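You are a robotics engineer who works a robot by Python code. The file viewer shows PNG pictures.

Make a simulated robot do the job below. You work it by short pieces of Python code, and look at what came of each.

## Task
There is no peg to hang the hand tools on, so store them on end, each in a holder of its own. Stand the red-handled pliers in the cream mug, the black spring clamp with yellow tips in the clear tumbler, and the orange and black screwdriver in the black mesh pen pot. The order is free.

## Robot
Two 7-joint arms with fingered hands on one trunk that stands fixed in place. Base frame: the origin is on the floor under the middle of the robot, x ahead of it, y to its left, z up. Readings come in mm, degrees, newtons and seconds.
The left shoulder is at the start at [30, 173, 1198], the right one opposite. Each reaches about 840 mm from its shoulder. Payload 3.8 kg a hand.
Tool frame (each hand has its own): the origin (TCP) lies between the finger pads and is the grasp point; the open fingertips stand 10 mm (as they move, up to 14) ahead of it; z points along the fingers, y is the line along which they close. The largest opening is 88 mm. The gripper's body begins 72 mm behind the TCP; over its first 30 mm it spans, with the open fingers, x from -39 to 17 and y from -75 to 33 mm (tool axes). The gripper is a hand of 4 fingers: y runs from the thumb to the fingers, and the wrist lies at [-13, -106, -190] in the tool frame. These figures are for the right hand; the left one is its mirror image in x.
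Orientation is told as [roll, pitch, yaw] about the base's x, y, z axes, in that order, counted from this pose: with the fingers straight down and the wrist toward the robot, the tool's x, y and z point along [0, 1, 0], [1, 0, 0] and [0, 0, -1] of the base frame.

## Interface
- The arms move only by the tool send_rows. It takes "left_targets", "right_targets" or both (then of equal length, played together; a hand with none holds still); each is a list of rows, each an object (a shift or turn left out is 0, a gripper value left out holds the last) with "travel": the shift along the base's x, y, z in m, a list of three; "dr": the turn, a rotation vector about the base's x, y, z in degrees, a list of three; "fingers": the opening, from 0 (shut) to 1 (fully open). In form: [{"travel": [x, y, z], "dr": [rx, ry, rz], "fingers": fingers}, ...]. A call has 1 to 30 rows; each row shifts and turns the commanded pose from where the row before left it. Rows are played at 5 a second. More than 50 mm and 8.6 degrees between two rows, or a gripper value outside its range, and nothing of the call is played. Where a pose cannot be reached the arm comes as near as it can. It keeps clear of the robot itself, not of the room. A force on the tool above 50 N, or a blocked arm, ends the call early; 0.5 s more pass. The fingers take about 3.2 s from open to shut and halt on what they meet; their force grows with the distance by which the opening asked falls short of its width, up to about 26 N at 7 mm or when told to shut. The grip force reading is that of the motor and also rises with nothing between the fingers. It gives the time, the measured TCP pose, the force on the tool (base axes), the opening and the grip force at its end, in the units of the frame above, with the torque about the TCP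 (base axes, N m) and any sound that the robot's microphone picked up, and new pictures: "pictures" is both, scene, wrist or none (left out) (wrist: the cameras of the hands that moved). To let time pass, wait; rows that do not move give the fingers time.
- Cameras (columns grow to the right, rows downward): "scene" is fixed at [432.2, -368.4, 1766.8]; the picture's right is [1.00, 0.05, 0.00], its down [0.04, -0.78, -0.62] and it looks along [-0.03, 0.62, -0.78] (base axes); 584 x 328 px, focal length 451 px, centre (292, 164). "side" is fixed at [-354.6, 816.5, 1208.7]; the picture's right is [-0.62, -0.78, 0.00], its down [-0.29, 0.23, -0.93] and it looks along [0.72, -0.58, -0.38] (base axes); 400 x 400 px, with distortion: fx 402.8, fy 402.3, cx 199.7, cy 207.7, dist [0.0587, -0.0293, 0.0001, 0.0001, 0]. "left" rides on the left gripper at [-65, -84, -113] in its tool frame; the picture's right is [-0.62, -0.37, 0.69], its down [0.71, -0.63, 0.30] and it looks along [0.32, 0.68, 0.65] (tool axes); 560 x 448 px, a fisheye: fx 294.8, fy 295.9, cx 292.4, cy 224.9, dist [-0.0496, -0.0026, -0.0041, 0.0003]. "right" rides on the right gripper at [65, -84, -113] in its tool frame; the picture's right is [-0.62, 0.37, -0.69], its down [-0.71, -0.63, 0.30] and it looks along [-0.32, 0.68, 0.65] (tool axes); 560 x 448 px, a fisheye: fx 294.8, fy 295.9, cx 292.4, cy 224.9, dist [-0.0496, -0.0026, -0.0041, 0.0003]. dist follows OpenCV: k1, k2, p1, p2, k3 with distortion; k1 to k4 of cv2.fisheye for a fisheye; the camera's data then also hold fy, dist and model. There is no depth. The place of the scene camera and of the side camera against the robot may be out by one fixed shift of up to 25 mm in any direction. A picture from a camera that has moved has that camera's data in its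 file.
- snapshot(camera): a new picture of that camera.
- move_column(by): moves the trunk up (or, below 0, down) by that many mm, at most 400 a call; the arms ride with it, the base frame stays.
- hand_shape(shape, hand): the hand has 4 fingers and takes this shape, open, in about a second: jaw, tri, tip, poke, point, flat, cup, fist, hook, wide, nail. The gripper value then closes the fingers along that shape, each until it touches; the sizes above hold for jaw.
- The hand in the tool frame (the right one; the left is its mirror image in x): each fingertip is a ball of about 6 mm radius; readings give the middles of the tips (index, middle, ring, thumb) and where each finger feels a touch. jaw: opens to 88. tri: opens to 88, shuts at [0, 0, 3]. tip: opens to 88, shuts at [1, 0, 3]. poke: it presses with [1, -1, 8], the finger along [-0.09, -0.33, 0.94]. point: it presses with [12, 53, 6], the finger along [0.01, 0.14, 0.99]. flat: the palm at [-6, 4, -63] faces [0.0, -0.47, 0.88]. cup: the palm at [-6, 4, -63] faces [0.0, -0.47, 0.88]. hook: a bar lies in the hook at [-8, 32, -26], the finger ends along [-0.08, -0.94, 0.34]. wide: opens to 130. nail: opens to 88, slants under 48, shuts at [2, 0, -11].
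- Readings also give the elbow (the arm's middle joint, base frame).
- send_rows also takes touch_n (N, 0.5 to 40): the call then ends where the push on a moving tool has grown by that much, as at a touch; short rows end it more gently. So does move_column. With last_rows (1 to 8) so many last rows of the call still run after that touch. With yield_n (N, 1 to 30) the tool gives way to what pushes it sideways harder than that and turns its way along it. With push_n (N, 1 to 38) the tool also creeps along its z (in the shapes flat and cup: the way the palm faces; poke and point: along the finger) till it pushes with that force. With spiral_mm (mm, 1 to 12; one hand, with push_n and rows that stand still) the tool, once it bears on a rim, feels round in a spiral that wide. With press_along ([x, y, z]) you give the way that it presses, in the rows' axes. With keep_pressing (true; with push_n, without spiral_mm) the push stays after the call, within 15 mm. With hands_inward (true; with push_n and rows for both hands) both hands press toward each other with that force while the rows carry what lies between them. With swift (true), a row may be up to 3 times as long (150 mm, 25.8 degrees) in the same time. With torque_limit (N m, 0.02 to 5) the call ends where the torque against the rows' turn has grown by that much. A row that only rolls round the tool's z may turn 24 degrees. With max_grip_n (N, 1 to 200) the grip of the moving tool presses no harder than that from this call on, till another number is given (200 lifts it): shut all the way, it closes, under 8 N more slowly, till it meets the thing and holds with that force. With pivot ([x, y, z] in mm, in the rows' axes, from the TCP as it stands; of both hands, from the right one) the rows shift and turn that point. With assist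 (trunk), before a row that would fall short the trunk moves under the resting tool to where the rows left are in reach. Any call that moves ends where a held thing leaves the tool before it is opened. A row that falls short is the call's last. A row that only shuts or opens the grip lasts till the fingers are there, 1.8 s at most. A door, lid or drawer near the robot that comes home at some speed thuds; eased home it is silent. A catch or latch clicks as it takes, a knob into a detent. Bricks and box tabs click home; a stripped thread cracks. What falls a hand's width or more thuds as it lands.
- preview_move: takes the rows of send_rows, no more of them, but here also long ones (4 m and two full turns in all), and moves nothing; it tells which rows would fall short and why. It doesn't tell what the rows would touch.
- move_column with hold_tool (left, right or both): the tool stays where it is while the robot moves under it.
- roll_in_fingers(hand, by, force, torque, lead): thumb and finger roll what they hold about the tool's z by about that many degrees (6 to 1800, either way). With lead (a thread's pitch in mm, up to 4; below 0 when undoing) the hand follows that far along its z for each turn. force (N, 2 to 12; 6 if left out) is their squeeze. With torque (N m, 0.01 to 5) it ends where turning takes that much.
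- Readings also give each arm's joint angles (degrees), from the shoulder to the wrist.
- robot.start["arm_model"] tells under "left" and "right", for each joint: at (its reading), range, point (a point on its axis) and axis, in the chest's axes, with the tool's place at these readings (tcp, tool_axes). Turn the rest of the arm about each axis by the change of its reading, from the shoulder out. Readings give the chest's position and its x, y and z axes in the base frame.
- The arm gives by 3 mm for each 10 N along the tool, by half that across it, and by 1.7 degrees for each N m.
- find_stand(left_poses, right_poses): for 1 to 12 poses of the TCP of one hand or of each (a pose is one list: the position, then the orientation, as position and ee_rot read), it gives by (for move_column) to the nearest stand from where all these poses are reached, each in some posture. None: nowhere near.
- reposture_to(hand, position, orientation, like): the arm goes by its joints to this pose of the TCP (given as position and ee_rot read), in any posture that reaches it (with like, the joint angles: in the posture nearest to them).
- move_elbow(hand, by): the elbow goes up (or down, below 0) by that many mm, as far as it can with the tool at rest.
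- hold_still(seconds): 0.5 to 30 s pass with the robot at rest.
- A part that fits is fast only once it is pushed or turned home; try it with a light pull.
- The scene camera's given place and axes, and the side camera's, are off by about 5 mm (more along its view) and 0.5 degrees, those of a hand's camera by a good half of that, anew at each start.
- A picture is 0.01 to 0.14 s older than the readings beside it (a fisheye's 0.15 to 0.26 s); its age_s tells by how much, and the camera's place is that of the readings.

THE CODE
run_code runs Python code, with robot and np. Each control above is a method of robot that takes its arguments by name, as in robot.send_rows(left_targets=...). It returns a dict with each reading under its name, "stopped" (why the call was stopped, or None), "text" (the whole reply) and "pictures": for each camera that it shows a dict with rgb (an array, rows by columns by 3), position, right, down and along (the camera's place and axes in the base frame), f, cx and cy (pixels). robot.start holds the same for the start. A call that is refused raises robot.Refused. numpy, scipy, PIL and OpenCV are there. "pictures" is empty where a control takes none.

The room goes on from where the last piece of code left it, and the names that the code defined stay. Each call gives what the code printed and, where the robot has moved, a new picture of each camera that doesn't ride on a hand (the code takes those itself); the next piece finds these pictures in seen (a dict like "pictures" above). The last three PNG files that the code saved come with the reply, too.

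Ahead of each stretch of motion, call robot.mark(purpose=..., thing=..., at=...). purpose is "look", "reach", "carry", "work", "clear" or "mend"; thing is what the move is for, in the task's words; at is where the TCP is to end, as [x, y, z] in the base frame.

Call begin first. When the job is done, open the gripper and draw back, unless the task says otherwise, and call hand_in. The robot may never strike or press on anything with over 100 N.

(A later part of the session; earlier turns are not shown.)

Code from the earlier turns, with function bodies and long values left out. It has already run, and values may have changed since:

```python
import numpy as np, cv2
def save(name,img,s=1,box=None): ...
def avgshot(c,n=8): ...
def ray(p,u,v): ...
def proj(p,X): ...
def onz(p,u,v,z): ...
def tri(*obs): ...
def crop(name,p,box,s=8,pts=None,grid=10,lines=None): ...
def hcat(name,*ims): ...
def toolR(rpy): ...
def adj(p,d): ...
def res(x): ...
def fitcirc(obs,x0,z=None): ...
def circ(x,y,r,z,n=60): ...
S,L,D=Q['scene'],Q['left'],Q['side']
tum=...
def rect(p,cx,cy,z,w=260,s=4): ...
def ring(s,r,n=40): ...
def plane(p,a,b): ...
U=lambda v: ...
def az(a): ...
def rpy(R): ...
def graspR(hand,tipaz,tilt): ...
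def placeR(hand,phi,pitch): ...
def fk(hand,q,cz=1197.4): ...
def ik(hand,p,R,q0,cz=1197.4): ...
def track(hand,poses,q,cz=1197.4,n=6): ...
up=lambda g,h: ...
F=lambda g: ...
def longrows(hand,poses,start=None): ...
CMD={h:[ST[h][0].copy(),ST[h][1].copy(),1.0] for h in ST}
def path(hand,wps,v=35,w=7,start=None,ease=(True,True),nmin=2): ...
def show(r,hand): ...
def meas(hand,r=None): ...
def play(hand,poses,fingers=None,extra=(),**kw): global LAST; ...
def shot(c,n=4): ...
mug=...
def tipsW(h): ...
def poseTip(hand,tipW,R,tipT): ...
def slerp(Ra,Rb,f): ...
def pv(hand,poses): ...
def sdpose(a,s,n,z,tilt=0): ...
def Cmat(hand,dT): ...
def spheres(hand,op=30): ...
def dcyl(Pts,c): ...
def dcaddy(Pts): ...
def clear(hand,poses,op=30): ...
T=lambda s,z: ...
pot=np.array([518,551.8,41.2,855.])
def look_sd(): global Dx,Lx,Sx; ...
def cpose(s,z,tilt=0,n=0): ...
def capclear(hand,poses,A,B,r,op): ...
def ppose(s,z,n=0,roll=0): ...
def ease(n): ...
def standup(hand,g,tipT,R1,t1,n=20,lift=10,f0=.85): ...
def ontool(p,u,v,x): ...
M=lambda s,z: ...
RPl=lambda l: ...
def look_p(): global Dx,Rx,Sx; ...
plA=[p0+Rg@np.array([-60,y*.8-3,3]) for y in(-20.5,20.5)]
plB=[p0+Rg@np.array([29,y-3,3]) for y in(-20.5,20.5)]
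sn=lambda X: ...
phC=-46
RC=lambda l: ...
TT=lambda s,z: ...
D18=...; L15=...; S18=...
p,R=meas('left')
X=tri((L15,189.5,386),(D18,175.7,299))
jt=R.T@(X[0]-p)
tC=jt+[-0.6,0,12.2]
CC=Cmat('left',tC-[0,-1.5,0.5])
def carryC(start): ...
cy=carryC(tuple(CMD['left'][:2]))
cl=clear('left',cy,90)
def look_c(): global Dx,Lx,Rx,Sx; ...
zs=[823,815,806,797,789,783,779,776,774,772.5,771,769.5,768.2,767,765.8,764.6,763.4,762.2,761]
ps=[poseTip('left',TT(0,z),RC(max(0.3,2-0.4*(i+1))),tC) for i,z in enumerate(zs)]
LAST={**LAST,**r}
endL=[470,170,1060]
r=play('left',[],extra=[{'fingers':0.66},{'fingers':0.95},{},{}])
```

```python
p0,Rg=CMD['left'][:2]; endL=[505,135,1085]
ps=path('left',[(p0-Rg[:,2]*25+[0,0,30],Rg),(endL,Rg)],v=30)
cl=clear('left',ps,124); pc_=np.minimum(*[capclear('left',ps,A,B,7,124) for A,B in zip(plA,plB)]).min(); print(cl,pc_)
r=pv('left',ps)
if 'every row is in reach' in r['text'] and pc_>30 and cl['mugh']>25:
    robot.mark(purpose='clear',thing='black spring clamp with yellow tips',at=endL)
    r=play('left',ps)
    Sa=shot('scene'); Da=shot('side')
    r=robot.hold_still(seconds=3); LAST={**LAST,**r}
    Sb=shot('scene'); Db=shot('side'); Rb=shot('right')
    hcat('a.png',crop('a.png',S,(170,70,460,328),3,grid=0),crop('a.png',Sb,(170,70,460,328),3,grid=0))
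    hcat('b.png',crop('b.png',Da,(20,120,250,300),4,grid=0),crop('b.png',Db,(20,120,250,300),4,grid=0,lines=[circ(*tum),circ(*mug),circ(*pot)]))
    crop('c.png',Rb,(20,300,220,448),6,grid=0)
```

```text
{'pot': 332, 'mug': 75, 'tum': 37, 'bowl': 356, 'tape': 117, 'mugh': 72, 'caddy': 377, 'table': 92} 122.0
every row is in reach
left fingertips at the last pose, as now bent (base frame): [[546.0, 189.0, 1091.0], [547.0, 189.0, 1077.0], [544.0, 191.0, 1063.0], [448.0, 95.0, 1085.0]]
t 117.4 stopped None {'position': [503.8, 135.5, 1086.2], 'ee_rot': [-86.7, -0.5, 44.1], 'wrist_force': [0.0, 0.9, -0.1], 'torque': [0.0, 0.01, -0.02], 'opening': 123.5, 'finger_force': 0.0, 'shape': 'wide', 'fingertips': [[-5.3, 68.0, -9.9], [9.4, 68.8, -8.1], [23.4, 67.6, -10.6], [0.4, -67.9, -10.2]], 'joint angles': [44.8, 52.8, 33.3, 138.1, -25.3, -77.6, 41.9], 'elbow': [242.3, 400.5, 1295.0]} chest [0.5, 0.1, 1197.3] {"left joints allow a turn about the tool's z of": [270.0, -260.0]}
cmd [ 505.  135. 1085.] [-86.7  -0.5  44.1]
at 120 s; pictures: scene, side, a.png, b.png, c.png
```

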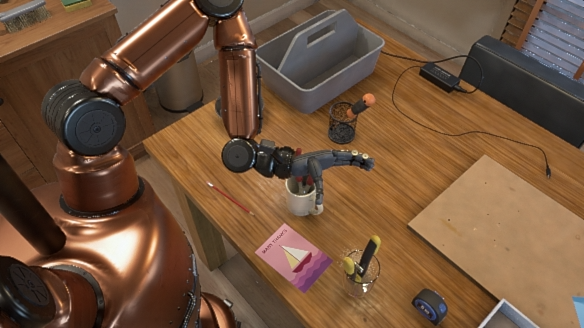

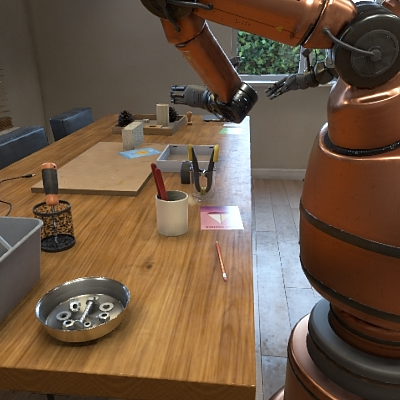

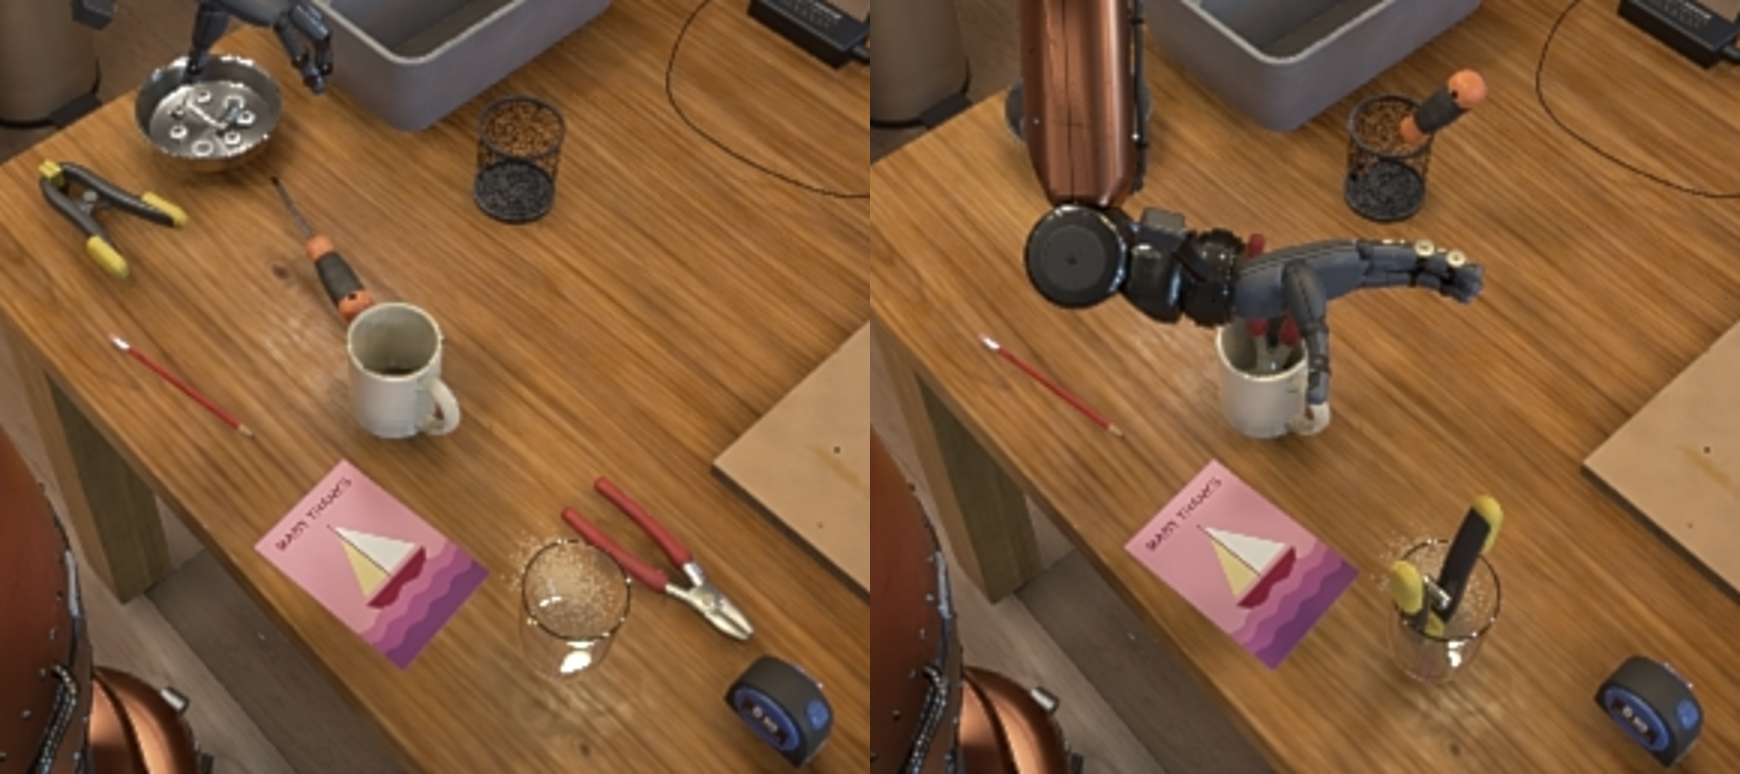

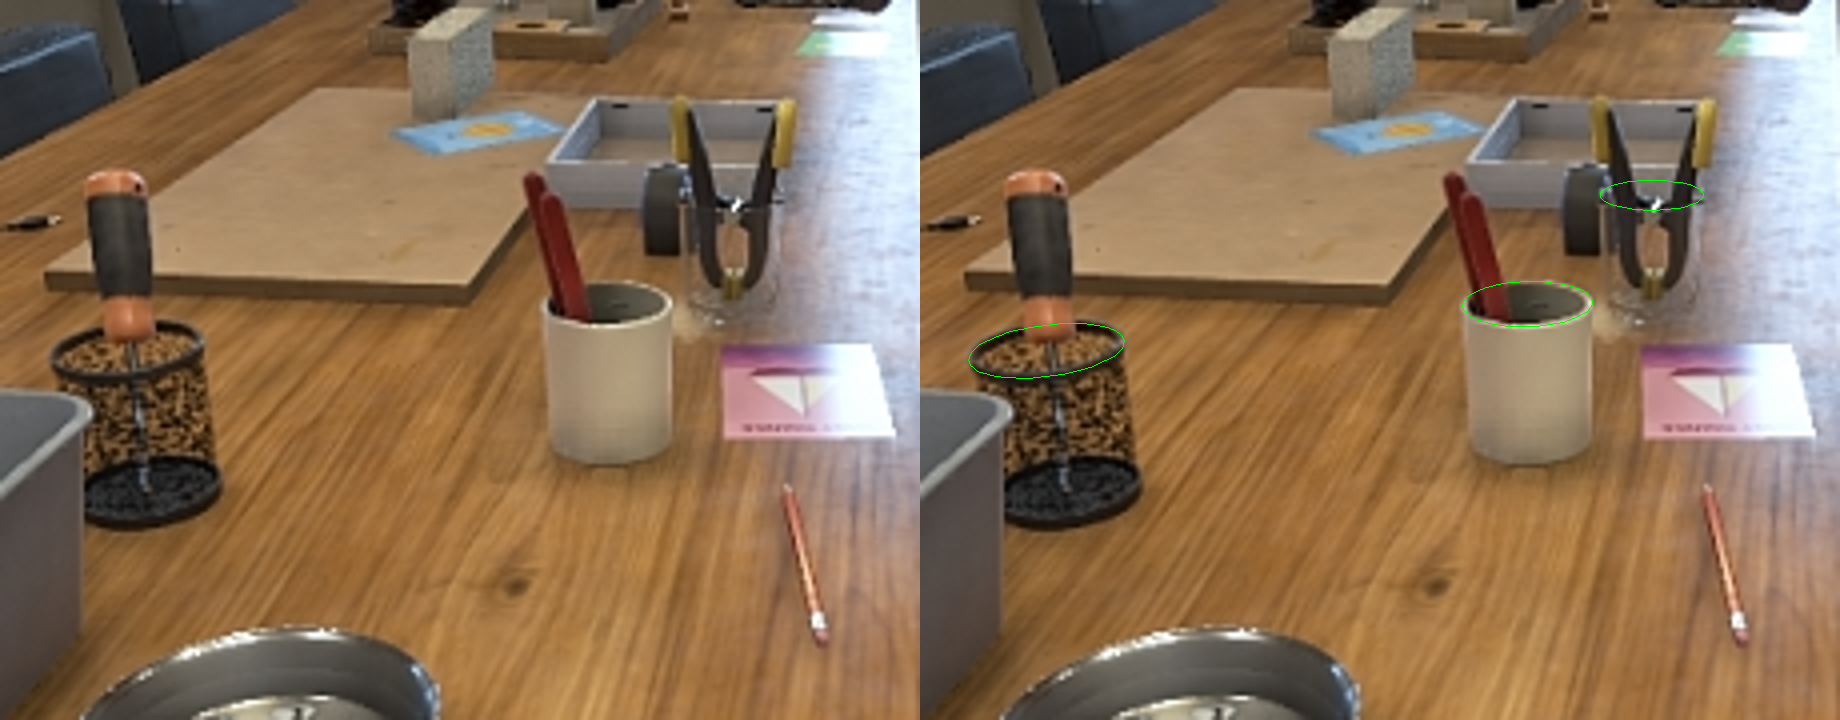

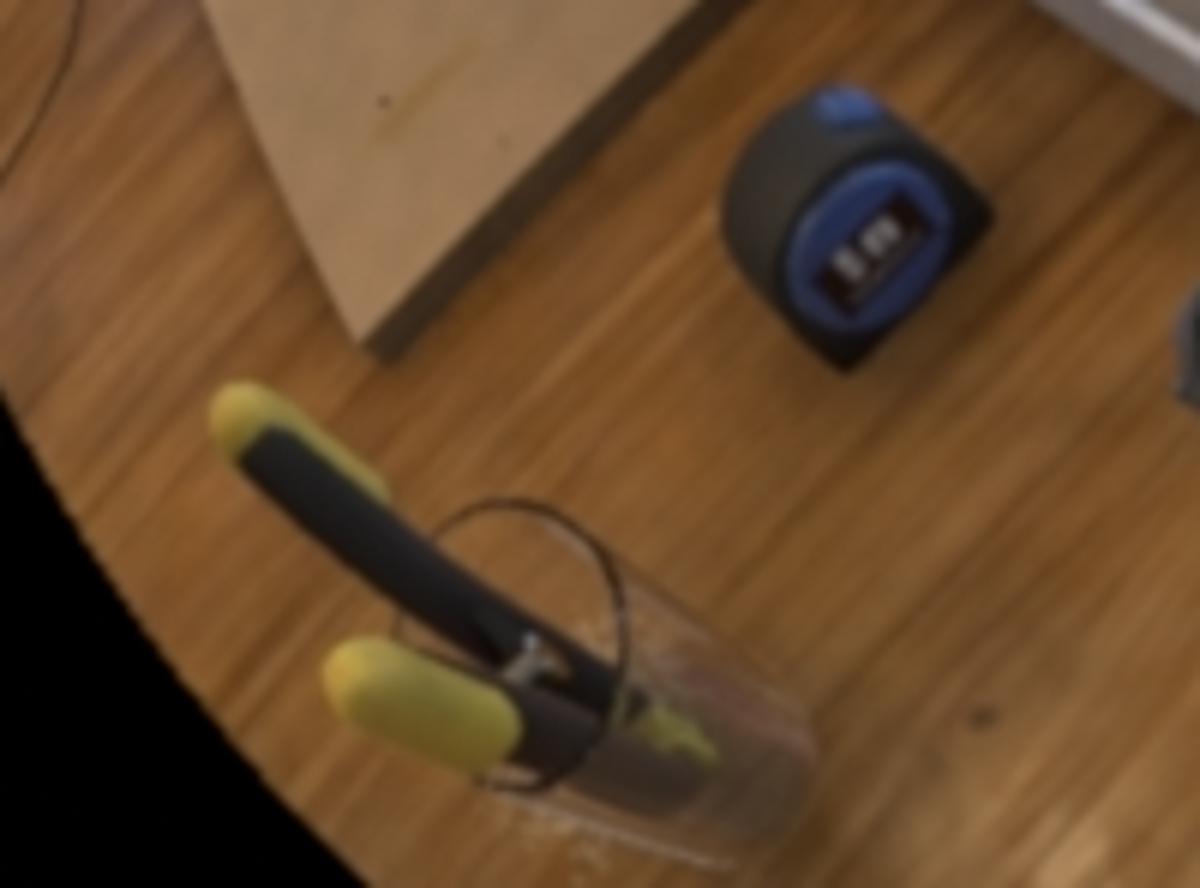

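Request:
hand_in()

```text
Handed in.
```

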